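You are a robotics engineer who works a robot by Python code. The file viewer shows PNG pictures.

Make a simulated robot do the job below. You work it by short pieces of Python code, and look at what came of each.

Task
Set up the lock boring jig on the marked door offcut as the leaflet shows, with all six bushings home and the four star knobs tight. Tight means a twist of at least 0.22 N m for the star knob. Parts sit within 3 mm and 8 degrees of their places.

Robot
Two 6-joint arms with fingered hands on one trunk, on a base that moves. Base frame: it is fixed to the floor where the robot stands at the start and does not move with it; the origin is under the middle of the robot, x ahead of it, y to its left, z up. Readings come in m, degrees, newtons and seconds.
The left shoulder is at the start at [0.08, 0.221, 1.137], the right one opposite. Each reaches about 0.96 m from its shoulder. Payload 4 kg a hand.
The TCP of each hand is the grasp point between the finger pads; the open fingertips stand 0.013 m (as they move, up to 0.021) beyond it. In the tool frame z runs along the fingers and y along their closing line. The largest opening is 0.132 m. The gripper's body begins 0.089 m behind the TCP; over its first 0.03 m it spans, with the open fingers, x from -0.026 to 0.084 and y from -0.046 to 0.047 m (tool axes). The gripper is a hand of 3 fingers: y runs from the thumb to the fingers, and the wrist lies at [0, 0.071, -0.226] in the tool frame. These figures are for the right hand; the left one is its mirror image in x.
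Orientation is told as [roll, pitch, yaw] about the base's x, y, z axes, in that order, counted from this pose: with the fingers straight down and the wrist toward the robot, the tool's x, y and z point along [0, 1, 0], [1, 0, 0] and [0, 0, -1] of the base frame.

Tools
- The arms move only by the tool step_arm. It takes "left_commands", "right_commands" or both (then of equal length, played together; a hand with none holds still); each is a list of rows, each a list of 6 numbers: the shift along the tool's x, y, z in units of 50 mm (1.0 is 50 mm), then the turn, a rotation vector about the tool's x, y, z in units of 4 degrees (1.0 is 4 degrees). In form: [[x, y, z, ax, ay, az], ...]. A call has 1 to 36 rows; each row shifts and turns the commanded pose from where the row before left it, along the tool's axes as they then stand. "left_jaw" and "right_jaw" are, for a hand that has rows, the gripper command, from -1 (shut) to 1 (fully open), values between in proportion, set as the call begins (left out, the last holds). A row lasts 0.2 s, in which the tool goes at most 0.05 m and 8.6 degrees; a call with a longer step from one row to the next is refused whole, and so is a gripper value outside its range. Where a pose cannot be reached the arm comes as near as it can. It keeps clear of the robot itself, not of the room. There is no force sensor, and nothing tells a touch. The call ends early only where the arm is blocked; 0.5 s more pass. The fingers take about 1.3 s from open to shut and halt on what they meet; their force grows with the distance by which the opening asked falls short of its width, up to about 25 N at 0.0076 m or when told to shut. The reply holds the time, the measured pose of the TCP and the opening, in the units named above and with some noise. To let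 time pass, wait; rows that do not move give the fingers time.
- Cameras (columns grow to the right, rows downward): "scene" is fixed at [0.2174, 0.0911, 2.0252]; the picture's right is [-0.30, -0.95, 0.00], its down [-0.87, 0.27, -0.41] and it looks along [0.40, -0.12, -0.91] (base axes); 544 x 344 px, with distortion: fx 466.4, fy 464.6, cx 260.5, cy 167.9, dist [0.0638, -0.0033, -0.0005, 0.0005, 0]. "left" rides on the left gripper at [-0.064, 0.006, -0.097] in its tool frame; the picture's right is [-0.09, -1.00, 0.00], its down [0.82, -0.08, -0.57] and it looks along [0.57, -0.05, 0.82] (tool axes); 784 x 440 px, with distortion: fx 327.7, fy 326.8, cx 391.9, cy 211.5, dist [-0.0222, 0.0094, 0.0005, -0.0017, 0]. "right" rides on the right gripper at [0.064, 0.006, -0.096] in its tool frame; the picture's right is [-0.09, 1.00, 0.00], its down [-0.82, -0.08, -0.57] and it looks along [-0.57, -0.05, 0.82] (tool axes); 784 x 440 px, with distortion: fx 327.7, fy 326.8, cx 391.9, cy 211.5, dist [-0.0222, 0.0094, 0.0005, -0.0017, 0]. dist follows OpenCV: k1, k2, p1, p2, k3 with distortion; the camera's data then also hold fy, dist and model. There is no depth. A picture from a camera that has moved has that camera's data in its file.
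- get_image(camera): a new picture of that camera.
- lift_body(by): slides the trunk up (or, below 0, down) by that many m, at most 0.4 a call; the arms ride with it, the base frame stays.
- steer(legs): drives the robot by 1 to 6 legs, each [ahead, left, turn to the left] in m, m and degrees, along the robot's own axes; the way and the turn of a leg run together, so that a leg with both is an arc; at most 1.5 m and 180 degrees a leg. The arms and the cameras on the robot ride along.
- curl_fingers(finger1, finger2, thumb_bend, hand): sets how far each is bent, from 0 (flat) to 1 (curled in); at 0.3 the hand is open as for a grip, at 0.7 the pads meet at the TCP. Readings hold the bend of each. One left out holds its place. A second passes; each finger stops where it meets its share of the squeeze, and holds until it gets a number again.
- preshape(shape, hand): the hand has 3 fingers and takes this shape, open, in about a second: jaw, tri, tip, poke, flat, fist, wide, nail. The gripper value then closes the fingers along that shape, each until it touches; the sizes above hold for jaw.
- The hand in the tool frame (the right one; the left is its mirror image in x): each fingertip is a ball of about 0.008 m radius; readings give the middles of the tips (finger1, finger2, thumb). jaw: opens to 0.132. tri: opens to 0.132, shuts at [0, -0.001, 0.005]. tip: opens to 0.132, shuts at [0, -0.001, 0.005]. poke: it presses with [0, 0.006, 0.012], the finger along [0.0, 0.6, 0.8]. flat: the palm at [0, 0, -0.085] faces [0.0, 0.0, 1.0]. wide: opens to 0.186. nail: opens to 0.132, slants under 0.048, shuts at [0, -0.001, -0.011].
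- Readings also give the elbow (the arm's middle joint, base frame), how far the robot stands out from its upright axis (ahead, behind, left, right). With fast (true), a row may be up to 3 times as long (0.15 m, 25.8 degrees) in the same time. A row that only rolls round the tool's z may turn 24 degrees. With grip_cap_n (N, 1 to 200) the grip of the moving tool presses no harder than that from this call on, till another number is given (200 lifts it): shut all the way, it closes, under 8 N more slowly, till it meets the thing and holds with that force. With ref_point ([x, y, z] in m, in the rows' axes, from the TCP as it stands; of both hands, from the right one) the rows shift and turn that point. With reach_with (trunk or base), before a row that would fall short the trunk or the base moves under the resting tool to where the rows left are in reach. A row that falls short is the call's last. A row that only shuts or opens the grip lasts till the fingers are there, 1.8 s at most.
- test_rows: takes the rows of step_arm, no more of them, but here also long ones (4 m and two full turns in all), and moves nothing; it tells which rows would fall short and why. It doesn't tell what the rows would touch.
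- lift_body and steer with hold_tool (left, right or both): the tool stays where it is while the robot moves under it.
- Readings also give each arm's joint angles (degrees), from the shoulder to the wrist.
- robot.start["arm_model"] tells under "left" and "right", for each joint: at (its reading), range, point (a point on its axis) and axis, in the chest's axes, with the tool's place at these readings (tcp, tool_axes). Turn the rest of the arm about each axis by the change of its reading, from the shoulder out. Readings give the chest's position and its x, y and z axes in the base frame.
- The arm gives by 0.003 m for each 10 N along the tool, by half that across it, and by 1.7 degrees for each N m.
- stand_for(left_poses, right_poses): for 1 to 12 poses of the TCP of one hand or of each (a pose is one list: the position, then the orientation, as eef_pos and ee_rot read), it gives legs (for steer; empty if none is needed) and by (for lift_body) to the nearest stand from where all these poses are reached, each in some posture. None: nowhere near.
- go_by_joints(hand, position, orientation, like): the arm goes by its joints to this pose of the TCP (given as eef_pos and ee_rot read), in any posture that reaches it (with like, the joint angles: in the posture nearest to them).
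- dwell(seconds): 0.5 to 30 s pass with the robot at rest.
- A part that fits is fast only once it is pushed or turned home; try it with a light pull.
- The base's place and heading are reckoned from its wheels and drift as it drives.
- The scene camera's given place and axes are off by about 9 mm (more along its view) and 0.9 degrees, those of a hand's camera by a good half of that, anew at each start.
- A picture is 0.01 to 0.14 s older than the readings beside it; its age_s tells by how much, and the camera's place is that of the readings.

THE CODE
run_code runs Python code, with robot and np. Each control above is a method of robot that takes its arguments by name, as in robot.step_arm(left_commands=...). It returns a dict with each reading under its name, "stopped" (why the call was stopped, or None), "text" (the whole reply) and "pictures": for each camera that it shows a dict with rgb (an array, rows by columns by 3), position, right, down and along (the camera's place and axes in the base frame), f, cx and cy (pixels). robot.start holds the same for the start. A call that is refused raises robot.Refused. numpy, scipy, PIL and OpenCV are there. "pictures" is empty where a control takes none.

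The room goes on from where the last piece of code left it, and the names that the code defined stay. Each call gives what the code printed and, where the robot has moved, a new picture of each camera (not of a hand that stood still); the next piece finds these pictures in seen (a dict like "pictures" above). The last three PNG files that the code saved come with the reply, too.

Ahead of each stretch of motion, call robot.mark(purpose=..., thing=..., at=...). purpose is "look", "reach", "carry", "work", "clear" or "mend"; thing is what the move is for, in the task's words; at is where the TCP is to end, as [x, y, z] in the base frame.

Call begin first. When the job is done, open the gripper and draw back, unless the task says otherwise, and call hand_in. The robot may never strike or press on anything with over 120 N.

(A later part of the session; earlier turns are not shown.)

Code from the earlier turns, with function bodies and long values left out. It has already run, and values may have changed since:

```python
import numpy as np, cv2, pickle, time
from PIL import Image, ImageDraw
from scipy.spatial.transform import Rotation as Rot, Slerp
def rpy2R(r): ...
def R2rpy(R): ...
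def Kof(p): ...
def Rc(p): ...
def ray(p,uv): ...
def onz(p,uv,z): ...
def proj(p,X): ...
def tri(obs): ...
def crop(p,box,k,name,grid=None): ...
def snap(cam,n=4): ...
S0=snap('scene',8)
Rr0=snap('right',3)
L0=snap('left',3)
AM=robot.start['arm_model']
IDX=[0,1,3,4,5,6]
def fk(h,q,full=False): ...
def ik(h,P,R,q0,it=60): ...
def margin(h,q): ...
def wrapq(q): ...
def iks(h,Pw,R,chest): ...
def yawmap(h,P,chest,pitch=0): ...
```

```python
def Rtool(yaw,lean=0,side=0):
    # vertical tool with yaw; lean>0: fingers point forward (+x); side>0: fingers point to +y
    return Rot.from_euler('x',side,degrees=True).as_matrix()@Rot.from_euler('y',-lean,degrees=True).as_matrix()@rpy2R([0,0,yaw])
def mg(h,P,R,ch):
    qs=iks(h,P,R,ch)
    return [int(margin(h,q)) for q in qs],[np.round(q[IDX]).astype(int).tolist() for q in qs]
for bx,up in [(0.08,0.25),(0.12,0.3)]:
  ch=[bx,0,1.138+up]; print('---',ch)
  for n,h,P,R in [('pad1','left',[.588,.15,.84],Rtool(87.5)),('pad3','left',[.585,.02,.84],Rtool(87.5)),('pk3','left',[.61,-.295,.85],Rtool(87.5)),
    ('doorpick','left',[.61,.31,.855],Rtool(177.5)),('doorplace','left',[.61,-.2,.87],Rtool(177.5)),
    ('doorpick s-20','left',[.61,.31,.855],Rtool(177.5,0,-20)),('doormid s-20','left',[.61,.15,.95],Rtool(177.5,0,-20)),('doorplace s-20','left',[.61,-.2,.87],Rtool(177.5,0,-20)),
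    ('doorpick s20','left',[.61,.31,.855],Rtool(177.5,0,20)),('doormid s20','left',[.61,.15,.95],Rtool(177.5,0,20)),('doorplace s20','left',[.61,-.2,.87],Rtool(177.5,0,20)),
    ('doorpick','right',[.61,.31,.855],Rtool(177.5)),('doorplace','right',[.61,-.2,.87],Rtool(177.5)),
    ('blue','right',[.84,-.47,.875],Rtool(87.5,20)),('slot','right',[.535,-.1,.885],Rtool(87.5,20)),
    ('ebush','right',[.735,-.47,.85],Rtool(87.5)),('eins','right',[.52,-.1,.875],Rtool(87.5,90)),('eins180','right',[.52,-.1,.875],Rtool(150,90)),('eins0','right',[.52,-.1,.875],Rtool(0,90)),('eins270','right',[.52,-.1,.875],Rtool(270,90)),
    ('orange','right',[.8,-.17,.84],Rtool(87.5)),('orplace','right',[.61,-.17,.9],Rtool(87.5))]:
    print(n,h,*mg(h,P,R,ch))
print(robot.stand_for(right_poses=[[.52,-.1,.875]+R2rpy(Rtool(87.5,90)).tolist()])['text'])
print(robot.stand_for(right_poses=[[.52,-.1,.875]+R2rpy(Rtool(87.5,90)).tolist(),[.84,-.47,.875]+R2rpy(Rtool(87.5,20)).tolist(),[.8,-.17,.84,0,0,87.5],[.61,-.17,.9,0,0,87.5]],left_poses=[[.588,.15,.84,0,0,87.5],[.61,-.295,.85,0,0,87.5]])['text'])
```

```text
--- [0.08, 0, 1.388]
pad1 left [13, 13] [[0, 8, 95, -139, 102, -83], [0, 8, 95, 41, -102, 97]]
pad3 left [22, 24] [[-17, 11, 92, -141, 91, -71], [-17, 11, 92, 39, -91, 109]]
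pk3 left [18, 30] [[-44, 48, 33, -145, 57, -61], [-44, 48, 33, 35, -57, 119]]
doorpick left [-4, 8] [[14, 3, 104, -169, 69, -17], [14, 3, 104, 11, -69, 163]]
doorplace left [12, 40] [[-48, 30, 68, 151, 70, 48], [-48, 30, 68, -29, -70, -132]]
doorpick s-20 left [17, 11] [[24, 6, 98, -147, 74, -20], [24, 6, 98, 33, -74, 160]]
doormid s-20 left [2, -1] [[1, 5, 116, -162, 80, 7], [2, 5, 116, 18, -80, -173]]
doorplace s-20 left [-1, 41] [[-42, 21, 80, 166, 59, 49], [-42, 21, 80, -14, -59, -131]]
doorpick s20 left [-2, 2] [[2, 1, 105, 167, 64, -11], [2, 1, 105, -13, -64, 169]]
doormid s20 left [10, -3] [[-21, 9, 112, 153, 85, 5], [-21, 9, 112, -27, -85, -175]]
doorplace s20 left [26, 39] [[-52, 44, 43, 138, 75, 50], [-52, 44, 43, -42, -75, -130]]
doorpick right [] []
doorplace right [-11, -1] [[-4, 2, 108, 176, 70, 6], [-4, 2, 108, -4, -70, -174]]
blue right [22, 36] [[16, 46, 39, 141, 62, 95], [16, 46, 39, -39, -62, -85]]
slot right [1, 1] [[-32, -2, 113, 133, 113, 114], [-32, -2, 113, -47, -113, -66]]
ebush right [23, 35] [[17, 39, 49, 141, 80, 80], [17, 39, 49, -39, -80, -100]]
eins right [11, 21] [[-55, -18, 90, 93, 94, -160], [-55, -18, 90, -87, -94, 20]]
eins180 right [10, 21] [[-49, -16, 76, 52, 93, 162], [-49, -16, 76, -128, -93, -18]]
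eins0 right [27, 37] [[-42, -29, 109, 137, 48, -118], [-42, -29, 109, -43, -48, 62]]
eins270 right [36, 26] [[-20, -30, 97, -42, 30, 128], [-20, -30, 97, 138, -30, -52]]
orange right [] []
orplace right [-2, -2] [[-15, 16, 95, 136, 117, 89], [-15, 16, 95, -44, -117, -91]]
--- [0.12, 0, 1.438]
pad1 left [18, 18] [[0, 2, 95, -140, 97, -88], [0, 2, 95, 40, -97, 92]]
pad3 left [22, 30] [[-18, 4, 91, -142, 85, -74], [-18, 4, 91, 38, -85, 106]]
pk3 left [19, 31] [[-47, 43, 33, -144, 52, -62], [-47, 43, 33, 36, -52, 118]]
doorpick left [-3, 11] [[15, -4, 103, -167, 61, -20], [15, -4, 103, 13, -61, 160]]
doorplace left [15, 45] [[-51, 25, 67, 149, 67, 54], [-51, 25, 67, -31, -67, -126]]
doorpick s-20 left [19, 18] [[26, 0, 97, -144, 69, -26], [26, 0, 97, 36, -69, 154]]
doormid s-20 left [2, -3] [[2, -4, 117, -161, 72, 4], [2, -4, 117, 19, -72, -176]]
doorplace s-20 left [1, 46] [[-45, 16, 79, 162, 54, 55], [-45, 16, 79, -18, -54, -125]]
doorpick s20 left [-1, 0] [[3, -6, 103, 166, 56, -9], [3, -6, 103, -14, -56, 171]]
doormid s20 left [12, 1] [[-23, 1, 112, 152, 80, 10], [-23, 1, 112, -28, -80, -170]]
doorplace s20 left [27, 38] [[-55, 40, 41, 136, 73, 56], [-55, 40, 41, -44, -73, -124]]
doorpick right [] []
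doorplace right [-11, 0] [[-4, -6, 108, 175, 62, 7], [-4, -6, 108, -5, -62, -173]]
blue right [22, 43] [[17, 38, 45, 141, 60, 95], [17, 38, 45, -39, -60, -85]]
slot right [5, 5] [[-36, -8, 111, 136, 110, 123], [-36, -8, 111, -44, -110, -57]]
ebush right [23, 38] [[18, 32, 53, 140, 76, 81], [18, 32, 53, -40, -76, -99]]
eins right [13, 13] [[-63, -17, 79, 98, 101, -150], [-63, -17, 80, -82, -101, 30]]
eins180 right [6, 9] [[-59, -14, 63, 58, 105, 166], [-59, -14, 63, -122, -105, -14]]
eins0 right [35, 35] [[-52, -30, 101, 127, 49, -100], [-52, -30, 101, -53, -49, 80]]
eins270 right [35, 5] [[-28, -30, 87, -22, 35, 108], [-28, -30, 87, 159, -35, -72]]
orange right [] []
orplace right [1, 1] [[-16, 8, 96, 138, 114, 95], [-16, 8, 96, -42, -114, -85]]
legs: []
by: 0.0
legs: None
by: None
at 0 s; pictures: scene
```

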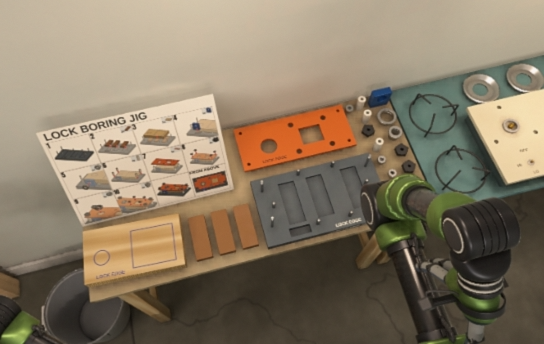

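```python
for yaw in (87.5,130,0,267.5):
  for x in (0.46,0.43,0.40,0.37):
    t=robot.stand_for(right_poses=[[x,-.1,.875-0.2]+R2rpy(Rtool(yaw,90)).tolist()])
    print(yaw,x,t['legs'],t['by'])
for bx,by in [(0.10,0),(0.12,0),(0.12,0.04)]:
 for up in (0.15,0.2,0.25,0.35):
  ch=[bx,by,1.138+up]; print('---',ch)
  for n,h,P,R in [('doorpick s25','left',[.61,.31,.855],Rtool(177.5,0,25)),('orange','right',[.8,-.17,.84],Rtool(87.5)),('orange','right',[.8,-.17,.84],Rtool(267.5)),('orplace','right',[.61,-.17,.93],Rtool(87.5)),('orplace','right',[.61,-.17,.93],Rtool(267.5)),('orange','left',[.8,-.17,.84],Rtool(87.5)),('orplace','left',[.61,-.17,.93],Rtool(87.5))]:
    print(n,h,*mg(h,P,R,ch))
```

```text
87.5 0.46 [] 0.0
87.5 0.43 [] 0.0
87.5 0.4 [] 0.0
87.5 0.37 [] 0.0
130 0.46 [] 0.0
130 0.43 [] 0.0
130 0.4 [] 0.0
130 0.37 [] 0.0
solution.py:74: UserWarning: Gimbal lock detected. Setting third angle to zero since it is not possible to uniquely determine all angles.
0 0.46 [] 0.0
0 0.43 [] 0.0
0 0.4 [] 0.0
0 0.37 [] 0.0
267.5 0.46 [] 0.0
267.5 0.43 [] 0.0
267.5 0.4 [] 0.0
267.5 0.37 [] 0.0
--- [0.1, 0, 1.2879999999999998]
doorpick s25 left [1, 6] [[0, 2, 119, 162, 80, -15], [0, 2, 119, -18, -80, 165]]
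orange right [9, 9] [[-11, 45, 53, 140, 105, 95], [-11, 45, 53, -40, -105, -85]]
orange right [16, 16] [[2, 42, 60, -140, 98, -82], [2, 42, 60, 40, -98, 98]]
orplace right [-16, -16] [[-16, 22, 110, 125, 132, 70], [-16, 22, 110, -55, -132, -110]]
orplace right [-7, -7] [[3, 19, 115, -131, 122, -58], [3, 19, 115, 49, -122, 122]]
orange left [] []
orplace left [16, 17] [[-36, 33, 91, -147, 98, -44], [-36, 33, 91, 33, -98, 136]]
--- [0.1, 0, 1.3379999999999999]
doorpick s25 left [2, 4] [[0, -1, 114, 161, 72, -12], [0, -1, 114, -19, -72, 168]]
orange right [16, 16] [[-11, 46, 44, 141, 98, 101], [-11, 46, 44, -39, -98, -79]]
orange right [22, 22] [[2, 41, 52, -140, 92, -87], [2, 41, 52, 40, -92, 93]]
orplace right [-11, -11] [[-16, 18, 107, 130, 127, 78], [-16, 18, 107, -50, -127, -102]]
orplace right [-1, -1] [[3, 15, 111, -134, 117, -65], [3, 14, 111, 46, -117, 115]]
orange left [] []
orplace left [16, 23] [[-36, 30, 88, -148, 92, -48], [-36, 30, 88, 32, -92, 132]]
--- [0.1, 0, 1.388]
doorpick s25 left [3, 1] [[0, -3, 107, 160, 64, -9], [0, -3, 107, -20, -64, 171]]
orange right [22, 24] [[-11, 50, 27, 141, 89, 109], [-11, 50, 27, -39, -89, -71]]
orange right [24, 30] [[2, 43, 40, -140, 85, -94], [2, 43, 40, 40, -85, 87]]
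orplace right [-6, -6] [[-16, 14, 102, 134, 122, 85], [-16, 14, 102, -46, -122, -95]]
orplace right [3, 3] [[3, 11, 107, -136, 111, -71], [3, 11, 107, 44, -111, 109]]
orange left [] []
orplace left [16, 29] [[-36, 27, 83, -147, 86, -51], [-36, 27, 83, 33, -86, 129]]
--- [0.1, 0, 1.488]
doorpick s25 left [7, -6] [[0, -3, 90, 156, 48, -2], [0, -3, 90, -24, -48, 178]]
orange right [] []
orange right [] []
orplace right [4, 4] [[-16, 11, 90, 139, 110, 97], [-16, 11, 90, -41, -110, -83]]
orplace right [15, 15] [[3, 8, 94, -139, 99, -82], [3, 8, 94, 41, -99, 98]]
orange left [] []
orplace left [18, 42] [[-36, 26, 69, -146, 73, -60], [-36, 26, 69, 34, -73, 120]]
--- [0.12, 0, 1.2879999999999998]
doorpick s25 left [1, 6] [[0, -1, 123, 162, 80, -15], [0, -1, 123, -18, -80, 165]]
orange right [6, 6] [[-11, 41, 61, 139, 108, 93], [-11, 41, 61, -41, -108, -87]]
orange right [14, 14] [[2, 38, 67, -139, 101, -80], [2, 38, 67, 41, -101, 100]]
orplace right [-17, -17] [[-16, 19, 114, 124, 133, 69], [-16, 19, 114, -56, -133, -111]]
orplace right [-8, -8] [[3, 16, 119, -130, 123, -57], [3, 16, 119, 50, -123, 123]]
orange left [14, 14] [[-28, 64, 16, -141, 67, -76], [-28, 64, 16, 39, -67, 104]]
orplace left [16, 16] [[-38, 31, 95, -148, 99, -42], [-38, 31, 95, 32, -99, 138]]
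--- [0.12, 0, 1.3379999999999999]
doorpick s25 left [2, 4] [[0, -4, 117, 161, 72, -12], [0, -4, 117, -19, -72, 168]]
orange right [13, 13] [[-11, 41, 53, 140, 102, 98], [-11, 41, 53, -40, -102, -82]]
orange right [20, 20] [[2, 37, 60, -140, 95, -85], [2, 37, 60, 40, -95, 95]]
orplace right [-13, -13] [[-16, 15, 111, 129, 128, 77], [-16, 15, 111, -51, -128, -103]]
orplace right [-2, -2] [[3, 12, 115, -134, 118, -64], [3, 12, 115, 46, -118, 116]]
orange left [] []
orplace left [15, 22] [[-38, 27, 91, -148, 93, -46], [-38, 27, 91, 32, -93, 134]]
--- [0.12, 0, 1.388]
doorpick s25 left [3, 1] [[0, -6, 110, 160, 64, -9], [0, -6, 110, -20, -64, 171]]
orange right [20, 20] [[-11, 43, 41, 141, 94, 104], [-11, 43, 41, -39, -94, -76]]
orange right [23, 26] [[2, 38, 50, -140, 88, -91], [2, 38, 50, 40, -88, 89]]
orplace right [-7, -7] [[-16, 12, 106, 134, 123, 84], [-16, 12, 106, -46, -123, -96]]
orplace right [3, 3] [[3, 8, 111, -136, 112, -71], [3, 8, 111, 44, -112, 109]]
orange left [] []
orplace left [15, 28] [[-38, 25, 87, -148, 87, -50], [-38, 25, 87, 32, -87, 130]]
--- [0.12, 0, 1.488]
doorpick s25 left [7, -6] [[0, -6, 93, 156, 48, -2], [0, -6, 93, -24, -48, 178]]
orange right [] []
orange right [] []
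orplace right [3, 3] [[-16, 8, 94, 139, 111, 97], [-16, 8, 94, -41, -111, -83]]
orplace right [15, 15] [[3, 5, 98, -139, 100, -82], [3, 5, 98, 41, -100, 98]]
orange left [] []
orplace left [17, 41] [[-38, 23, 73, -147, 73, -58], [-38, 23, 73, 33, -73, 122]]
--- [0.12, 0.04, 1.2879999999999998]
doorpick s25 left [6, 1] [[-7, -1, 122, 158, 82, -9], [-7, -1, 122, -22, -82, 171]]
orange right [8, 8] [[-8, 40, 63, 139, 107, 89], [-8, 40, 63, -41, -107, -91]]
orange right [12, 12] [[6, 38, 66, -139, 103, -83], [6, 38, 66, 41, -103, 97]]
orplace right [-15, -15] [[-11, 18, 116, 125, 130, 65], [-11, 18, 116, -55, -130, -115]]
orplace right [-10, -10] [[8, 17, 118, -128, 126, -60], [8, 17, 118, 52, -126, 120]]
orange left [] []
orplace left [14, 20] [[-41, 34, 89, -149, 95, -41], [-41, 34, 89, 31, -95, 139]]
--- [0.12, 0.04, 1.3379999999999999]
doorpick s25 left [6, -1] [[-7, -4, 116, 157, 74, -6], [-7, -4, 116, -23, -74, 174]]
orange right [14, 14] [[-8, 39, 56, 140, 100, 95], [-8, 39, 56, -40, -100, -85]]
orange right [17, 17] [[6, 37, 59, -140, 97, -88], [6, 37, 59, 40, -97, 92]]
orplace right [-10, -10] [[-11, 14, 113, 130, 125, 73], [-11, 14, 113, -50, -125, -107]]
orplace right [-5, -5] [[8, 12, 114, -132, 121, -68], [8, 12, 114, 48, -121, 112]]
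orange left [] []
orplace left [14, 25] [[-41, 31, 85, -150, 89, -45], [-41, 31, 85, 30, -89, 135]]
--- [0.12, 0.04, 1.388]
doorpick s25 left [8, -5] [[-7, -5, 110, 156, 66, -2], [-7, -5, 110, -24, -66, 178]]
orange right [21, 21] [[-8, 41, 45, 141, 93, 101], [-8, 41, 45, -39, -93, -79]]
orange right [23, 24] [[6, 38, 49, -140, 90, -94], [6, 38, 49, 40, -90, 86]]
orplace right [-4, -4] [[-11, 10, 108, 134, 120, 80], [-11, 10, 108, -46, -120, -100]]
orplace right [0, 0] [[8, 9, 110, -135, 115, -74], [8, 9, 110, 45, -115, 106]]
orange left [] []
orplace left [14, 32] [[-41, 29, 80, -149, 83, -48], [-41, 29, 80, 31, -83, 132]]
--- [0.12, 0.04, 1.488]
doorpick s25 left [12, -1] [[-7, -5, 93, 151, 51, 6], [-7, -5, 93, -29, -51, -174]]
orange right [] []
orange right [] []
orplace right [6, 6] [[-11, 7, 95, 139, 108, 92], [-11, 7, 95, -41, -108, -88]]
orplace right [11, 11] [[8, 5, 97, -139, 103, -86], [8, 5, 97, 41, -103, 94]]
orange left [] []
orplace left [16, 45] [[-41, 27, 66, -147, 69, -57], [-41, 27, 66, 33, -69, 123]]
at 0 s; pictures: scene
```

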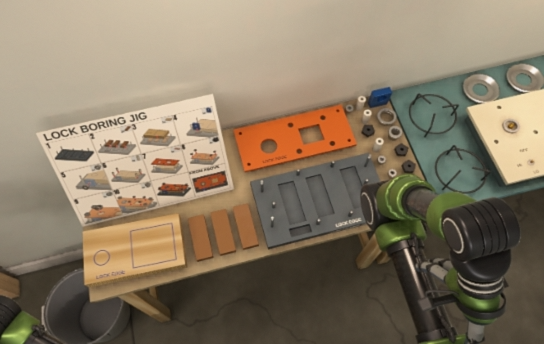

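```python
LAST={'r':robot.start}
CMD={}
def upd(r):
    LAST['r']=r
    if r.get('stopped'): print('STOPPED:',r['stopped'])
    return r
def meas(h,r=None):
    r=r or LAST['r']; return np.array(r[h+'_eef_pos']),rpy2R(r[h+'_ee_rot'])
def sync(h): CMD[h]=meas(h)
def ang(A,B): return np.degrees(np.linalg.norm(Rot.from_matrix(A.T@B).as_rotvec()))
def lerp(a,b,t):
    return a[0]+(b[0]-a[0])*t, a[1]@Rot.from_rotvec(Rot.from_matrix(a[1].T@b[1]).as_rotvec()*t).as_matrix()
def plan(start,wps,v=0.042,w=7.5,blend=0.04,acc=0.014,n=None):
    # wps: (P,R[,vmax]) ; rounded corners, eased ends; returns poses per row
    W=[start]+[(np.array(x[0],float),x[1]) for x in wps]; V=[x[2] if len(x)>2 else v for x in wps]
    L=[max(np.linalg.norm(W[i+1][0]-W[i][0]),ang(W[i][1],W[i+1][1])/w*v,1e-6) for i in range(len(wps))]
    D=[start];VV=[V[0]]
    for i in range(len(wps)):
        t0=0 if i==0 else min(blend,0.45*L[i],0.45*L[i-1])/L[i]
        last=i==len(wps)-1
        b=0 if last else min(blend,0.45*L[i],0.45*L[i+1]); t1=1-b/L[i]
        for t in np.linspace(t0,t1,30)[1:]: D.append(lerp(W[i],W[i+1],t));VV.append(V[i])
        if not last:
            A=lerp(W[i],W[i+1],t1);B=lerp(W[i+1],W[i+2],b/L[i+1])
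            for t in np.linspace(0,1,16)[1:]:
                D.append(lerp(lerp(A,W[i+1],t),lerp(W[i+1],B,t),t));VV.append(V[i]*(1-t)+V[i+1]*t)
    ds=np.array([max(np.linalg.norm(D[i+1][0]-D[i][0]),ang(D[i][1],D[i+1][1])/w*v,1e-7) for i in range(len(D)-1)])
    sp=np.array(VV,float); sp[0]=min(sp[0],0.004); sp[-1]=min(sp[-1],0.003)
    for i in range(len(ds)): sp[i+1]=min(sp[i+1],np.sqrt(sp[i]**2+2*acc*ds[i]))
    for i in range(len(ds))[::-1]: sp[i]=min(sp[i],np.sqrt(sp[i+1]**2+2*acc*ds[i]))
    T=np.r_[0,np.cumsum(ds/((sp[1:]+sp[:-1])/2))]
    N=max(int(np.ceil(T[-1]-1e-6)),n or 1); out=[]
    for t in np.linspace(0,T[-1],N+1)[1:]:
        k=min(np.searchsorted(T,t,'right')-1,len(ds)-1); out.append(lerp(D[k],D[k+1],min(1,(t-T[k])/(T[k+1]-T[k]))))
    return out
def torows(start,poses):
    rows=[];a=start
    for b in poses:
        rows.append(np.r_[a[1].T@(b[0]-a[0])/0.05,np.degrees(Rot.from_matrix(a[1].T@b[1]).as_rotvec())/4].tolist());a=b
    return rows
def chest():
    r=LAST['r']; A=np.array(r['chest axes']).T; u,s,vt=np.linalg.svd(A); return np.array(r['chest position']),u@vt
def jcheck(h,poses,dz=0,q=None,verbose=False):
    c,A=chest(); c=c+[0,0,dz]; q=np.array(LAST['r'][h+'_joint angles'] if q is None else q,float); mm=999;st=0
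    for P,R in poses:
        q2,ok=ik(h,A.T@(P-c),A.T@R,q)
        if not ok: return -999,999,q
        st=max(st,np.abs(q2-q).max()); q=q2; mm=min(mm,margin(h,q))
        if verbose: print(P,np.round(q[IDX]))
    return round(mm,1),round(st,1),np.round(q,1)
def show(h):
    P,R=meas(h); r=LAST['r']
    print(h,'t',r['time'],'P',P,'rpy',r[h+'_ee_rot'],'w',r[h+'_width'],'err mm',np.round((P-CMD[h][0])*1000,1),'deg',np.round(np.degrees(Rot.from_matrix(R@CMD[h][1].T).as_rotvec()),1),'q',r[h+'_joint angles'],'chest',r['chest position'])
def move(left=None,right=None,lj=None,rj=None,dry=False,cap=None,force=False,quiet=False,**kw):
    pl={h:plan(CMD[h],wp,**kw) for h,wp in (('left',left),('right',right)) if wp}
    N=max(len(x) for x in pl.values())
    if len(pl)==2: pl={h:plan(CMD[h],wp,n=N,**kw) for h,wp in (('left',left),('right',right))}
    bad=False
    for h in pl:
        m=jcheck(h,pl[h])
        if dry or m[0]<1: print(h,'rows',N,'margin,step,q',m)
        bad|=m[0]<0
    if dry:
        if N<=36: print(robot.test_rows(**{h+'_commands':torows(CMD[h],pl[h]) for h in pl})['text'])
        return
    if bad and not force: raise Exception('joint limit')
    for i in range(0,N,36):
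        a={h+'_commands':torows(CMD[h],pl[h][i:i+36]) for h in pl}
        if lj is not None: a['left_jaw']=lj
        if rj is not None: a['right_jaw']=rj
        if cap is not None: a['grip_cap_n']=cap
        r=upd(robot.step_arm(**a))
        for h in pl: CMD[h]=pl[h][i:i+36][-1]
        if r['stopped']:
            print(r['text'])
            for h in pl: sync(h)
            break
    if not quiet:
        for h in pl: show(h)
    return r
def grip(h,val,cap=None,rows=1):
    a={h+'_commands':[[0]*6]*rows,h+'_jaw':val}
    if cap is not None: a['grip_cap_n']=cap
    r=upd(robot.step_arm(**a)); print('grip',h,r[h+'_width'],r[h+'_bend'],r[h+'_fingertips']); return r
def jaw(wd,mx=0.132): return 2*wd/mx-1
def mark(p,t,at): robot.mark(purpose=p,thing=t,at=[float(x) for x in at])
mark('reach','pad',[0.588,0.15,0.95])
r=upd(robot.lift_body(by=0.3))
r=upd(robot.steer(legs=[[0.12,0.04,0]]))
print(r['text']); sync('left');sync('right')
```

```text
STOPPED: the arm was blocked (arm near the robot's body); the commanded pose is now the measured one
time: 5.8
left_eef_pos: [0.6533, 0.7261, 1.0058]
left_ee_rot: [21.3, -19.4, -3.8]
left_width: 0.1317
left_shape: jaw
left_bend: [0.3, 0.3, 0.3]
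left_fingertips: [[-0.0122, 0.0739, 0.0049], [0.0125, 0.0737, 0.0047], [0.0, -0.0752, 0.0035]]
left_joint angles: [41.0, 37.7, 0.0, 78.0, -30.6, -116.2, -47.6]
left_elbow: [0.3946, 0.4323, 1.1157]
right_eef_pos: [0.3553, -0.206, 1.4551]
right_ee_rot: [-0.2, 0.2, 0.1]
right_width: 0.1319
right_shape: jaw
right_bend: [0.3, 0.3, 0.3]
right_fingertips: [[0.0127, 0.0743, 0.0049], [-0.0122, 0.0737, 0.0046], [-0.0006, -0.0747, 0.0037]]
right_joint angles: [6.7, 81.4, 0.0, 131.3, 4.6, 107.4, -3.7]
right_elbow: [0.5717, -0.2243, 1.3743]
trunk travel left (down, up): [-0.643, 0.197]
robot x, y, heading: [0.1165, 0.0397, -0.0]
stands out: [0.618, 0.29, 0.706, 0.317]
chest position: [0.1237, 0.0418, 1.3898]
chest axes: [[1.0, -0.0004, -0.0043], [0.0003, 1.0, -0.0017], [0.0043, 0.0017, 1.0]]
at 6 s; pictures: scene, right, left
```

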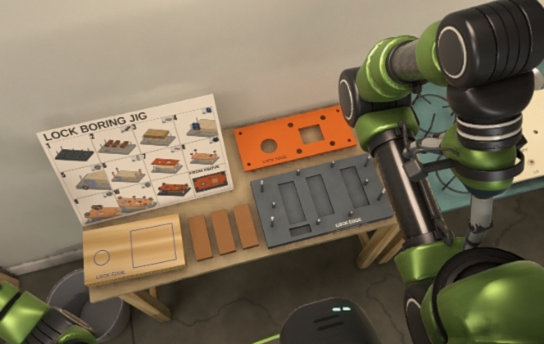

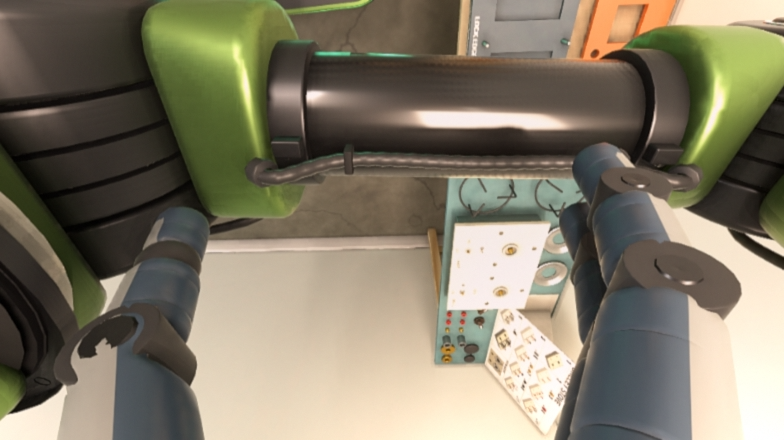

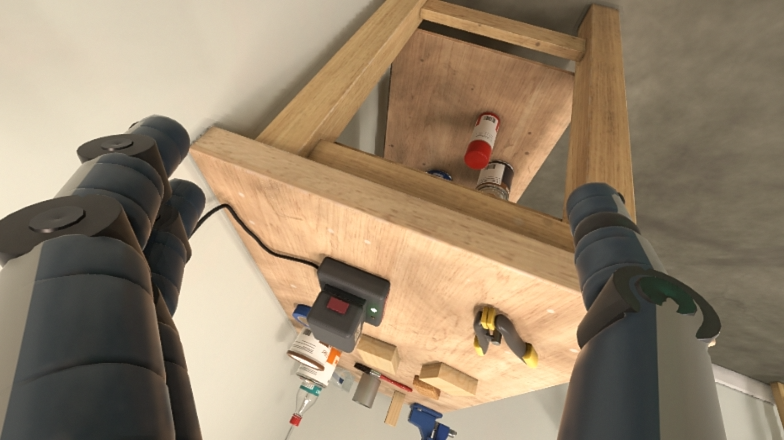

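```python
# nominal camera mounts (tool frame)
MNT={}
def mount_from(r,h):
    P,R=meas(h,r); p=r['pictures'][h]; return R.T@(p['position']-P),R.T@Rc(p)
for h in ('left','right'):
    a=mount_from(robot.start,h); b=mount_from(LAST['r'],h); print(h,a[0],b[0],ang(a[1],b[1])); print(a[1].T)
    MNT[h]=a
ps=[robot.get_image(camera='right')['pictures']['right'] for i in range(6)]
print(np.array([p['position'] for p in ps]),[round(ang(Rc(ps[0]),Rc(p)),3) for p in ps])
def camof(h,P,R):
    p=dict(robot.start['pictures'][h]); p['position']=P+R@MNT[h][0]; M=R@MNT[h][1]
    p['right'],p['down'],p['along']=M.T; return p
def Raz(yaw,lean):  # lean toward the right camera's viewing azimuth
    return Rot.from_euler('z',yaw-90,degrees=True).as_matrix()@Rtool(90,lean)
for z in (1.0,1.05):
    print(z,onz(S0,[(36,133),(212.5,93.5)],z))
print(onz(S0,[(82,226),(233,188)],0.83))
leaf=np.array([[0.717,0.428,.83],[0.702,0.018,.83],[0.9,0.02,1.02],[0.92,0.43,1.02]])
c=chest()[0]
for P,yaw,lean in [([.60,.14,1.03],108,15),([.60,.12,1.05],110,20),([.60,.17,1.05],105,20),([.6,.08,1.03],120,20)]:
    R=Raz(yaw,lean); print(mg('right',P,R,c)); print(proj(camof('right',np.array(P),R),leaf).round().tolist())
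```

```text
Traceback (most recent call last):
  File "code9", line 7, in <module>
    a=mount_from(robot.start,h); b=mount_from(LAST['r'],h); print(h,a[0],b[0],ang(a[1],b[1])); print(a[1].T)
                                   ~~~~~~~~~~^^^^^^^^^^^^^
  File "code9", line 5, in mount_from
    P,R=meas(h,r); p=r['pictures'][h]; return R.T@(p['position']-P),R.T@Rc(p)
                     ~~~~~~~~~~~~~^^^
KeyError: 'left'
at 6 s; pictures: none, as the robot has not moved
```

```python
for h in ('left','right'):
    a=mount_from(robot.start,h); P,R=meas(h); p=seen[h]; b=(R.T@(p['position']-P),R.T@Rc(p)); print(h,a[0],b[0],ang(a[1],b[1])); print(a[1].T)
    MNT[h]=a
ps=[robot.get_image(camera='right')['pictures']['right'] for i in range(6)]
print(np.array([p['position'] for p in ps]),[round(ang(Rc(ps[0]),Rc(p)),3) for p in ps])
def camof(h,P,R):
    p=dict(robot.start['pictures'][h]); p['position']=P+R@MNT[h][0]; M=R@MNT[h][1]
    p['right'],p['down'],p['along']=M.T; return p
def Raz(yaw,lean):  # lean toward the right camera's viewing azimuth
    return Rot.from_euler('z',yaw-90,degrees=True).as_matrix()@Rtool(90,lean)
for z in (1.0,1.05):
    print(z,onz(S0,[(36,133),(212.5,93.5)],z))
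print(onz(S0,[(82,226),(233,188)],0.83))
leaf=np.array([[0.717,0.428,.83],[0.702,0.018,.83],[0.9,0.02,1.02],[0.92,0.43,1.02]])
c=chest()[0]
for P,yaw,lean in [([.60,.14,1.03],108,15),([.60,.12,1.05],110,20),([.60,.17,1.05],105,20),([.6,.08,1.03],120,20)]:
    R=Raz(yaw,lean); print(mg('right',P,R,c)); print(proj(camof('right',np.array(P),R),leaf).round().tolist())
```

```text
left [-0.0635  0.0046 -0.0948] [-0.0616  0.004  -0.0961] 0.1916523753864768
[[-0.0914 -0.9958 -0.0024]
 [ 0.8146 -0.0734 -0.5754]
 [ 0.5728 -0.0546  0.8178]]
right [ 0.0644  0.0052 -0.0954] [ 0.0652  0.0062 -0.0943] 0.23733331687662043
[[-0.0907  0.9959 -0.0019]
 [-0.8151 -0.0753 -0.5744]
 [-0.5721 -0.0506  0.8186]]
[[ 0.3617 -0.1405  1.5491]
 [ 0.3617 -0.1405  1.5491]
 [ 0.3617 -0.1405  1.5491]
 [ 0.3617 -0.1405  1.5491]
 [ 0.3617 -0.1405  1.5491]
 [ 0.3617 -0.1405  1.5491]] [np.float64(0.0), np.float64(0.0), np.float64(0.0), np.float64(0.0), np.float64(0.0), np.float64(0.0)]
1.0 [[0.9199 0.4507 1.    ]
 [0.9045 0.006  1.    ]]
1.05 [[0.8856 0.4332 1.05  ]
 [0.871  0.0102 1.05  ]]
[[0.7172 0.4282 0.83  ]
 [0.7018 0.0185 0.83  ]]
([-10, -10], [[-49, 26, 102, 127, 125, 93], [-49, 26, 102, -53, -125, -87]])
[[602.0, 174.0], [231.0, 95.0], [205.0, 377.0], [557.0, 390.0]]
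([-7, -7], [[-48, 22, 110, 125, 123, 90], [-48, 22, 110, -55, -123, -90]])
[[600.0, 149.0], [248.0, 62.0], [226.0, 334.0], [545.0, 348.0]]
([-11, -11], [[-52, 28, 100, 124, 126, 99], [-52, 28, 100, -56, -126, -81]])
[[586.0, 129.0], [202.0, 65.0], [204.0, 336.0], [541.0, 343.0]]
([0, 0], [[-44, 15, 118, 131, 114, 82], [-44, 15, 118, -49, -114, -98]])
[[582.0, 192.0], [270.0, 68.0], [206.0, 350.0], [513.0, 370.0]]
at 6 s; pictures: none, as the robot has not moved
```

```python
for P,yaw,lean in [([.60,.08,1.02],125,22),([.60,.10,1.02],122,28),([.61,.12,1.0],122,25),([.6,.06,1.02],130,22),([.6,.10,1.04],125,30)]:
    R=Raz(yaw,lean); print(mg('right',P,R,c)); print(proj(camof('right',np.array(P),R),leaf).round().tolist())
```

```text
([6, 6], [[-43, 12, 120, 134, 109, 82], [-43, 12, 120, -46, -109, -98]])
[[560.0, 199.0], [255.0, 56.0], [175.0, 350.0], [485.0, 369.0]]
([8, 8], [[-46, 11, 119, 132, 107, 90], [-46, 11, 119, -48, -107, -90]])
[[563.0, 163.0], [223.0, 24.0], [176.0, 325.0], [486.0, 334.0]]
([8, 8], [[-47, 14, 112, 133, 107, 92], [-47, 14, 112, -47, -107, -88]])
[[565.0, 181.0], [193.0, 31.0], [139.0, 359.0], [485.0, 364.0]]
([9, 9], [[-40, 9, 123, 138, 105, 76], [-40, 9, 123, -42, -105, -104]])
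[[545.0, 211.0], [270.0, 58.0], [167.0, 348.0], [466.0, 371.0]]
([9, 9], [[-46, 11, 123, 133, 106, 87], [-46, 11, 123, -47, -106, -93]])
[[546.0, 148.0], [216.0, -10.0], [164.0, 295.0], [467.0, 312.0]]
at 6 s; pictures: none, as the robot has not moved
```

```python
def goj(h,P,R,cfg):
    qs=iks(h,P,R,chest()[0]); q=qs[cfg-1]; print('target q',q.round(),margin(h,q))
    r=upd(robot.go_by_joints(hand=h,position=[float(x) for x in P],orientation=R2rpy(R).tolist(),like=q.tolist()))
    CMD[h]=(np.array(P,float),R)
    if r['stopped']: sync(h)
    show(h); return r
V={}
def view(name,h,n=4):
    p=snap(h,n); p['h']=h; p['cmd']=CMD[h]; p['meas']=meas(h); p['q']=LAST['r'][h+'_joint angles']; p['chest']=chest(); p['tips']=np.array(LAST['r'][h+'_fingertips'])
    V[name]=p; return p
P=[.60,.10,1.03]
mark('look','leaflet',P)
goj('right',P,Raz(120,25),2)
p=view('leaf','right')
Image.fromarray(p['rgb'][::-1,::-1]).crop((180,50,640,440)).resize((1610,1365),Image.BICUBIC).save('a.png')
```

```text
target q [ -46.   14.    0.  118.  -49. -111.  -92.] 3.5734476833329722
STOPPED: stopped (right hand): the arm was blocked (arm near the robot's body); the commanded pose is now the measured one
right t 6.6 P [ 0.3528 -0.2071  1.4544] rpy [-0.2, 0.1, 0.0] w 0.1319 err mm [0. 0. 0.] deg [0. 0. 0.] q [6.7, 81.5, 0.0, 131.4, 4.7, 107.3, -3.8] chest [0.1211, 0.0418, 1.3909]
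at 7 s; pictures: scene, a.png
```

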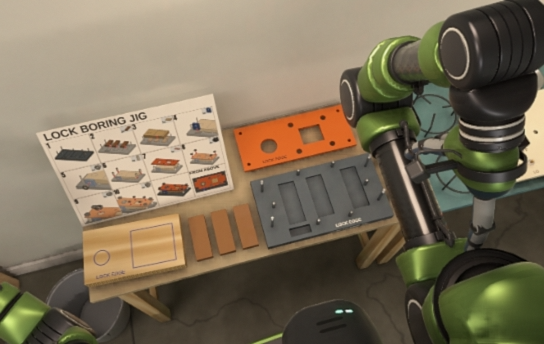

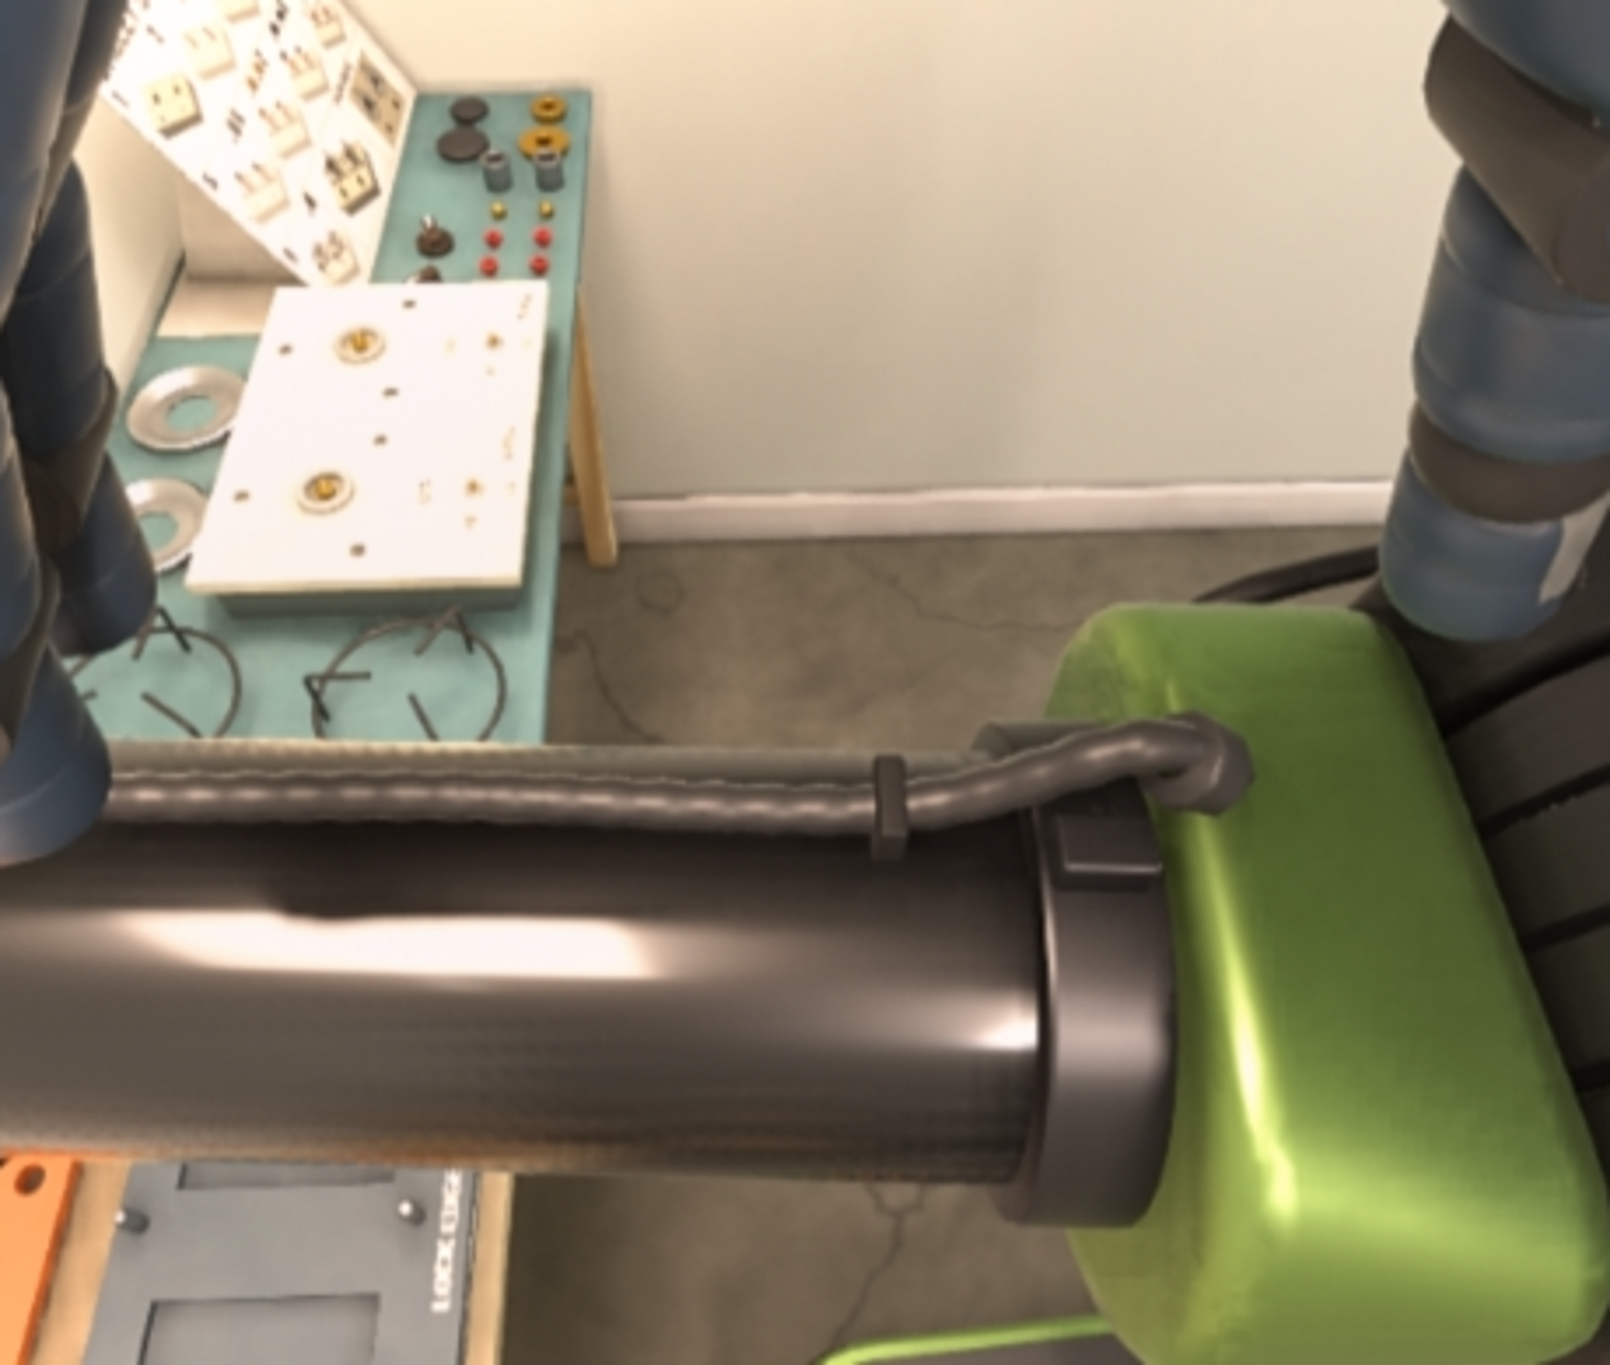

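```python
P0,Rr=CMD['right']
wp=[(P0+[0.16,0.02,0.0],Rtool(0,30))]
move(right=wp,dry=True)
```

```text
right rows 7 margin,step,q (np.float64(-29.7), np.float64(8.4), array([  1.5,  79.5,   0. , 125.9,   0.4, 144.7,  -1.1]))
right hand would fall short: row 3, 4, 5, 6, 7 (row 3: joint 5 at its end (1 is at the shoulder); short by 0.03 m and 6.0 degrees; no clear posture reaches the last pose from here; with reach_with the robot looks for a place from which the rows are in reach)
right fingertips at the last pose, as now bent (base frame): [[0.577, -0.176, 1.487], [0.577, -0.2, 1.487], [0.448, -0.187, 1.413]]
at 7 s; pictures: scene
```

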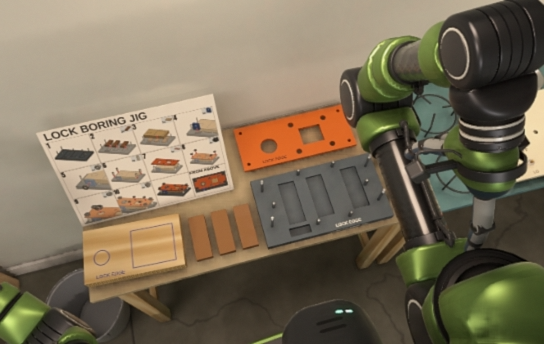

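```python
def wfk(h,q):
    c,A=chest(); P,R=fk(h,q); return c+A@P,A@R
q0=np.array(LAST['r']['right_joint angles']); qT=np.array([-46,14,0,118,-49,-111,-92.])
print(wfk('right',q0)[0],CMD['right'][0])
for t in np.linspace(0,1,11):
    q=q0+(qT-q0)*t; P,R=wfk('right',q); print(round(t,1),q.round(),P,R[:,2])
q1=q0+[0,-12,0,-18,0,-8,0]
P1,R1=wfk('right',q1); print(P1,R2rpy(R1))
move(right=[(P1,R1)],dry=True)
```

```text
[ 0.3482 -0.2068  1.4552] [ 0.3528 -0.2071  1.4544]
0.0 [  7.  82.   0. 131.   5. 107.  -4.] [ 0.3482 -0.2068  1.4552] [ 0.0006 -0.0019 -1.    ]
0.1 [  1.  75.   0. 130.  -1.  85. -13.] [ 0.2872 -0.1599  1.4967] [-0.4958  0.1626 -0.8531]
0.2 [ -4.  68.   0. 129.  -6.  64. -21.] [ 0.2688 -0.1177  1.5788] [-0.8471  0.2782 -0.4528]
0.3 [ -9.  61.   0. 127. -11.  42. -30.] [ 0.3106 -0.0757  1.6683] [-0.9309  0.358   0.0724]
0.4 [-14.  54.   0. 126. -17.  20. -39.] [ 0.4086 -0.0276  1.7265] [-0.7177  0.4346  0.5441]
0.5 [-20.  48.   0. 125. -22.  -2. -48.] [0.5377 0.0289 1.7225] [-0.2863  0.5294  0.7986]
0.6 [-25.  41.   0. 123. -28. -24. -57.] [0.6605 0.0875 1.6443] [0.2078 0.6296 0.7486]
0.7 [-30.  34.   0. 122. -33. -46. -66.] [0.7409 0.1346 1.503 ] [0.5951 0.6879 0.4156]
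0.8 [-35.  28.   0. 121. -38. -67. -74.] [0.7563 0.1557 1.3291] [ 0.7569  0.6485 -0.0807]
0.9 [-41.  21.   0. 119. -44. -89. -83.] [0.7041 0.1431 1.1612] [ 0.6633  0.4838 -0.5709]
1.0 [ -46.   14.    0.  118.  -49. -111.  -92.] [0.5995 0.1012 1.0329] [ 0.3691  0.2204 -0.9029]
[ 0.3863 -0.2129  1.504 ] [ 4.4033 37.7161  1.4699]
right rows 8 margin,step,q (np.float64(7.0), np.float64(3.5), array([  6.7,  69.5,   0. , 113.4,   4.7,  99.3,  -3.8]))
every row is in reach
right fingertips at the last pose, as now bent (base frame): [[0.44, -0.2, 1.455], [0.439, -0.224, 1.454], [0.322, -0.215, 1.547]]
at 7 s; pictures: scene
```

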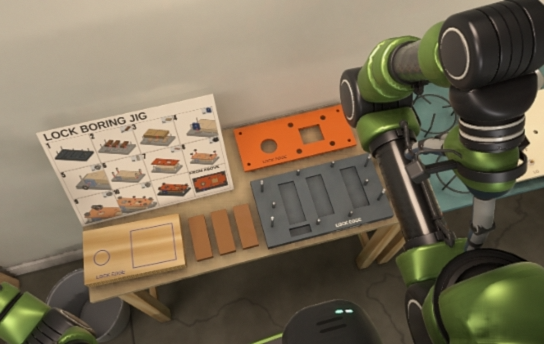

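```python
def jpath(h,qa,qb,n=10):
    Pa=wfk(h,qa)[0];Pb=wfk(h,qb)[0];u=(Pb-Pa)/np.linalg.norm(Pb-Pa)
    for t in np.linspace(0,1,n+1):
        q=np.array(qa)+(np.array(qb)-np.array(qa))*t; P,R=wfk(h,q)
        s=np.clip((P-Pa)@u,0,np.linalg.norm(Pb-Pa)); 
        pts=np.array([[0,.083,.01],[0,-.083,.01],[.084*(1 if h=='right' else -1),0,-.09],[0,.071,-.226]])@R.T+P
        print(round(t,1),q[IDX].round(),P.round(3),R[:,2].round(2),'dev',round(np.linalg.norm(P-Pa-s*u),3),'maxx',pts[:,0].max().round(3),'minz',pts[:,2].min().round(3))
for q1 in ([12,65,0,108,0,90,-4],[15,55,0,112,0,60,-4]):
    jpath('right',q0,q1,4); jpath('right',q1,qT); print()
```

```text
0.0 [  7.  82. 131.   5. 107.  -4.] [ 0.348 -0.207  1.455] [ 0. -0. -1.] dev 0.0 maxx 0.431 minz 1.445
0.2 [  8.  77. 126.   4. 103.  -4.] [ 0.348 -0.207  1.474] [-0.24  0.04 -0.97] dev 0.011 maxx 0.471 minz 1.444
0.5 [  9.  73. 120.   2.  99.  -4.] [ 0.356 -0.208  1.496] [-0.47  0.09 -0.88] dev 0.016 maxx 0.524 minz 1.448
0.8 [ 11.  69. 114.   1.  94.  -4.] [ 0.374 -0.211  1.519] [-0.66  0.16 -0.73] dev 0.013 maxx 0.576 minz 1.455
1.0 [ 12.  65. 108.   0.  90.  -4.] [ 0.402 -0.217  1.538] [-0.81  0.22 -0.54] dev 0.0 maxx 0.624 minz 1.464
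0.0 [ 12.  65. 108.   0.  90.  -4.] [ 0.402 -0.217  1.538] [-0.81  0.22 -0.54] dev 0.0 maxx 0.624 minz 1.464
0.1 [  6.  60. 109.  -5.  70. -13.] [ 0.417 -0.164  1.601] [-0.93  0.33 -0.14] dev 0.084 maxx 0.642 minz 1.519
0.2 [  0.  55. 110. -10.  50. -22.] [ 0.468 -0.112  1.655] [-0.87  0.4   0.28] dev 0.171 maxx 0.653 minz 1.526
0.3 [ -5.  50. 111. -15.  30. -30.] [ 0.547 -0.058  1.682] [-0.63  0.48  0.62] dev 0.259 maxx 0.656 minz 1.487
0.4 [-11.  45. 112. -20.  10. -39.] [ 0.64  -0.002  1.668] [-0.25  0.55  0.79] dev 0.337 maxx 0.721 minz 1.449
0.5 [-17.  40. 113. -24. -10. -48.] [0.725 0.054 1.607] [0.16 0.62 0.77] dev 0.386 maxx 0.788 minz 1.411
0.6 [-23.  34. 114. -29. -31. -57.] [0.783 0.101 1.505] [0.51 0.67 0.54] dev 0.392 maxx 0.849 minz 1.374
0.7 [-29.  29. 115. -34. -51. -66.] [0.801 0.133 1.377] [0.72 0.67 0.16] dev 0.348 maxx 0.865 minz 1.279
0.8 [-34.  24. 116. -39. -71. -74.] [0.773 0.144 1.242] [ 0.76  0.59 -0.26] dev 0.259 maxx 0.831 minz 1.185
0.9 [-40.  19. 117. -44. -91. -83.] [0.702 0.132 1.122] [ 0.63  0.43 -0.64] dev 0.137 maxx 0.754 minz 1.114
1.0 [ -46.   14.  118.  -49. -111.  -92.] [0.599 0.101 1.033] [ 0.37  0.22 -0.9 ] dev 0.0 maxx 0.645 minz 1.023

0.0 [  7.  82. 131.   5. 107.  -4.] [ 0.348 -0.207  1.455] [ 0. -0. -1.] dev 0.0 maxx 0.431 minz 1.445
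0.2 [  9.  75. 127.   4.  95.  -4.] [ 0.324 -0.206  1.482] [-0.39  0.06 -0.92] dev 0.033 maxx 0.477 minz 1.441
0.5 [ 11.  68. 122.   2.  84.  -4.] [ 0.323 -0.207  1.527] [-0.71  0.15 -0.69] dev 0.051 maxx 0.533 minz 1.46
0.8 [ 13.  62. 117.   1.  72.  -4.] [ 0.353 -0.214  1.575] [-0.91  0.23 -0.35] dev 0.042 maxx 0.583 minz 1.494
1.0 [ 15.  55. 112.   0.  60.  -4.] [ 0.413 -0.231  1.614] [-0.95  0.3   0.05] dev 0.0 maxx 0.626 minz 1.531
0.0 [ 15.  55. 112.   0.  60.  -4.] [ 0.413 -0.231  1.614] [-0.95  0.3   0.05] dev 0.0 maxx 0.626 minz 1.531
0.1 [  9.  51. 113.  -5.  43. -13.] [ 0.475 -0.185  1.657] [-0.84  0.36  0.4 ] dev 0.088 maxx 0.641 minz 1.501
0.2 [  3.  47. 113. -10.  26. -22.] [ 0.554 -0.136  1.676] [-0.6   0.41  0.68] dev 0.178 maxx 0.655 minz 1.47
0.3 [ -3.  43. 114. -15.   9. -30.] [ 0.64  -0.082  1.665] [-0.27  0.47  0.84] dev 0.261 maxx 0.718 minz 1.439
0.4 [ -9.  39. 114. -20.  -8. -39.] [ 0.721 -0.026  1.618] [0.09 0.53 0.84] dev 0.324 maxx 0.786 minz 1.409
0.5 [-16.  34. 115. -24. -26. -48.] [0.781 0.028 1.539] [0.43 0.59 0.68] dev 0.356 maxx 0.849 minz 1.379
0.6 [-22.  30. 116. -29. -43. -57.] [0.812 0.075 1.435] [0.67 0.63 0.39] dev 0.35 maxx 0.876 minz 1.323
0.7 [-28.  26. 116. -34. -60. -66.] [0.807 0.109 1.319] [0.78 0.62 0.02] dev 0.304 maxx 0.866 minz 1.234
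0.8 [-34.  22. 117. -39. -77. -74.] [0.765 0.124 1.205] [ 0.76  0.55 -0.36] dev 0.223 maxx 0.819 minz 1.159
0.9 [-40.  18. 117. -44. -94. -83.] [0.694 0.12  1.107] [ 0.61  0.41 -0.68] dev 0.118 maxx 0.743 minz 1.096
1.0 [ -46.   14.  118.  -49. -111.  -92.] [0.599 0.101 1.033] [ 0.37  0.22 -0.9 ] dev 0.0 maxx 0.645 minz 1.023
at 7 s; pictures: none, as the robot has not moved
```

```python
PL,RL=np.array([.60,.10,1.03]),Raz(120,25)
qT=iks('right',PL,RL,chest()[0])[0]
jpath('right',q0,qT)
print()
qv=np.array([0,50,0,120,70,100,40.])
jpath('right',q0,qv,5);jpath('right',qv,qT,5)
# edge bushing path in this posture
c=chest()[0]
A=(np.array([.735,-.47,.95]),Rtool(150)); qa=iks('right',*A,c)[0]
for mid in (Rtool(170,60),Rtool(200,80)):
    pl=plan(A,[([.55,-.25,1.0],mid),([.47,-.1,.875],Rtool(267.5,90))])
    print(len(pl),jcheck('right',pl[::1],q=qa))
pl=plan(A,[([.55,-.25,1.0],Rtool(170,60)),([.47,-.1,.875],Rtool(267.5,90))]); jcheck('right',pl[::2],q=qa,verbose=True)
```

```text
0.0 [  7.  82. 131.   5. 107.  -4.] [ 0.348 -0.207  1.455] [ 0. -0. -1.] dev 0.0 maxx 0.431 minz 1.445
0.1 [  1.  75. 130.  17. 108.   5.] [ 0.369 -0.246  1.446] [-0.1  -0.21 -0.97] dev 0.046 maxx 0.461 minz 1.425
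0.2 [ -4.  68. 129.  30. 108.  15.] [ 0.409 -0.276  1.438] [-0.1  -0.41 -0.9 ] dev 0.094 maxx 0.498 minz 1.408
0.3 [ -9.  61. 127.  43. 108.  24.] [ 0.467 -0.288  1.425] [-0.01 -0.57 -0.82] dev 0.144 maxx 0.534 minz 1.389
0.4 [-14.  54. 126.  55. 109.  33.] [ 0.533 -0.278  1.403] [ 0.14 -0.64 -0.76] dev 0.188 maxx 0.591 minz 1.362
0.5 [-20.  48. 124.  68. 109.  42.] [ 0.597 -0.243  1.368] [ 0.31 -0.62 -0.72] dev 0.219 maxx 0.642 minz 1.325
0.6 [-25.  41. 123.  80. 110.  51.] [ 0.65  -0.187  1.318] [ 0.47 -0.51 -0.72] dev 0.228 maxx 0.678 minz 1.276
0.7 [-30.  34. 122.  93. 110.  60.] [ 0.68  -0.115  1.255] [ 0.56 -0.35 -0.75] dev 0.21 maxx 0.691 minz 1.216
0.8 [-35.  27. 120. 106. 110.  70.] [ 0.682 -0.037  1.183] [ 0.57 -0.15 -0.8 ] dev 0.165 maxx 0.701 minz 1.151
0.9 [-41.  21. 119. 118. 111.  79.] [0.654 0.038 1.106] [ 0.5   0.05 -0.86] dev 0.093 maxx 0.689 minz 1.084
1.0 [-46.  14. 118. 131. 111.  88.] [0.599 0.099 1.029] [ 0.36  0.21 -0.91] dev 0.0 maxx 0.644 minz 1.019

0.0 [  7.  82. 131.   5. 107.  -4.] [ 0.348 -0.207  1.455] [ 0. -0. -1.] dev 0.0 maxx 0.431 minz 1.445
0.2 [  5.  75. 129.  18. 106.   5.] [ 0.359 -0.26   1.454] [-0.15 -0.21 -0.97] dev 0.035 maxx 0.463 minz 1.43
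0.4 [  4.  69. 127.  31. 104.  14.] [ 0.388 -0.31   1.455] [-0.22 -0.42 -0.88] dev 0.056 maxx 0.505 minz 1.419
0.6 [  3.  63. 125.  44. 103.  22.] [ 0.437 -0.351  1.452] [-0.2  -0.59 -0.78] dev 0.06 maxx 0.543 minz 1.407
0.8 [  1.  56. 122.  57. 101.  31.] [ 0.501 -0.38   1.438] [-0.1  -0.72 -0.69] dev 0.042 maxx 0.577 minz 1.387
1.0 [  0.  50. 120.  70. 100.  40.] [ 0.573 -0.391  1.407] [ 0.05 -0.77 -0.64] dev 0.0 maxx 0.625 minz 1.352
0.0 [  0.  50. 120.  70. 100.  40.] [ 0.573 -0.391  1.407] [ 0.05 -0.77 -0.64] dev 0.0 maxx 0.625 minz 1.352
0.2 [ -9.  43. 120.  82. 102.  50.] [ 0.656 -0.317  1.344] [ 0.31 -0.68 -0.66] dev 0.079 maxx 0.695 minz 1.293
0.4 [-18.  36. 119.  94. 104.  59.] [ 0.706 -0.215  1.271] [ 0.5  -0.48 -0.72] dev 0.123 maxx 0.726 minz 1.225
0.6 [-28.  28. 119. 106. 107.  69.] [ 0.713 -0.1    1.19 ] [ 0.57 -0.23 -0.79] dev 0.125 maxx 0.725 minz 1.154
0.8 [-37.  21. 118. 119. 109.  78.] [0.676 0.01  1.108] [ 0.52  0.01 -0.86] dev 0.082 maxx 0.707 minz 1.084
1.0 [-46.  14. 118. 131. 111.  88.] [0.599 0.099 1.029] [ 0.36  0.21 -0.91] dev 0.0 maxx 0.644 minz 1.019
25 (np.float64(-157.0), np.float64(41.1), array([ -11.4,  -41.8,    0. ,   99.6,  315.7,   43.3, -231.8]))
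24 (np.float64(-151.7), np.float64(25.6), array([ -11.4,  -41.8,    0. ,   99.6,  315.7,   43.3, -231.8]))
[ 0.7295 -0.4634  0.9515] [ 28.  26.  88. 180.  72.   2.]
[ 0.6981 -0.4262  0.96  ] [ 28.  14. 105. 184.  67.   0.]
[ 0.6555 -0.3754  0.9715] [ 28.  -2. 121. 192.  54.  -4.]
[ 0.6128 -0.3247  0.983 ] [ 28. -19. 130. 206.  35. -15.]
[ 0.5702 -0.274   0.9945] [ 27. -34. 132. 253.  19. -62.]
[ 0.5428 -0.2365  0.9888] [  22.  -41.  129.  307.   24. -125.]
[ 0.5313 -0.2149  0.9708] [  18.  -43.  124.  318.   33. -151.]
[ 0.5198 -0.1934  0.9528] [  13.  -44.  119.  321.   40. -169.]
[ 0.5083 -0.1718  0.9348] [   8.  -44.  113.  320.   45. -185.]
[ 0.4968 -0.1502  0.9168] [   4.  -43.  109.  318.   48. -199.]
[ 0.4853 -0.1286  0.8989] [  -2.  -43.  104.  316.   48. -213.]
[ 0.4746 -0.1086  0.8822] [  -8.  -42.  101.  315.   46. -226.]
[ 0.47  -0.1    0.875] [ -11.  -42.  100.  316.   43. -232.]
at 7 s; pictures: none, as the robot has not moved
```

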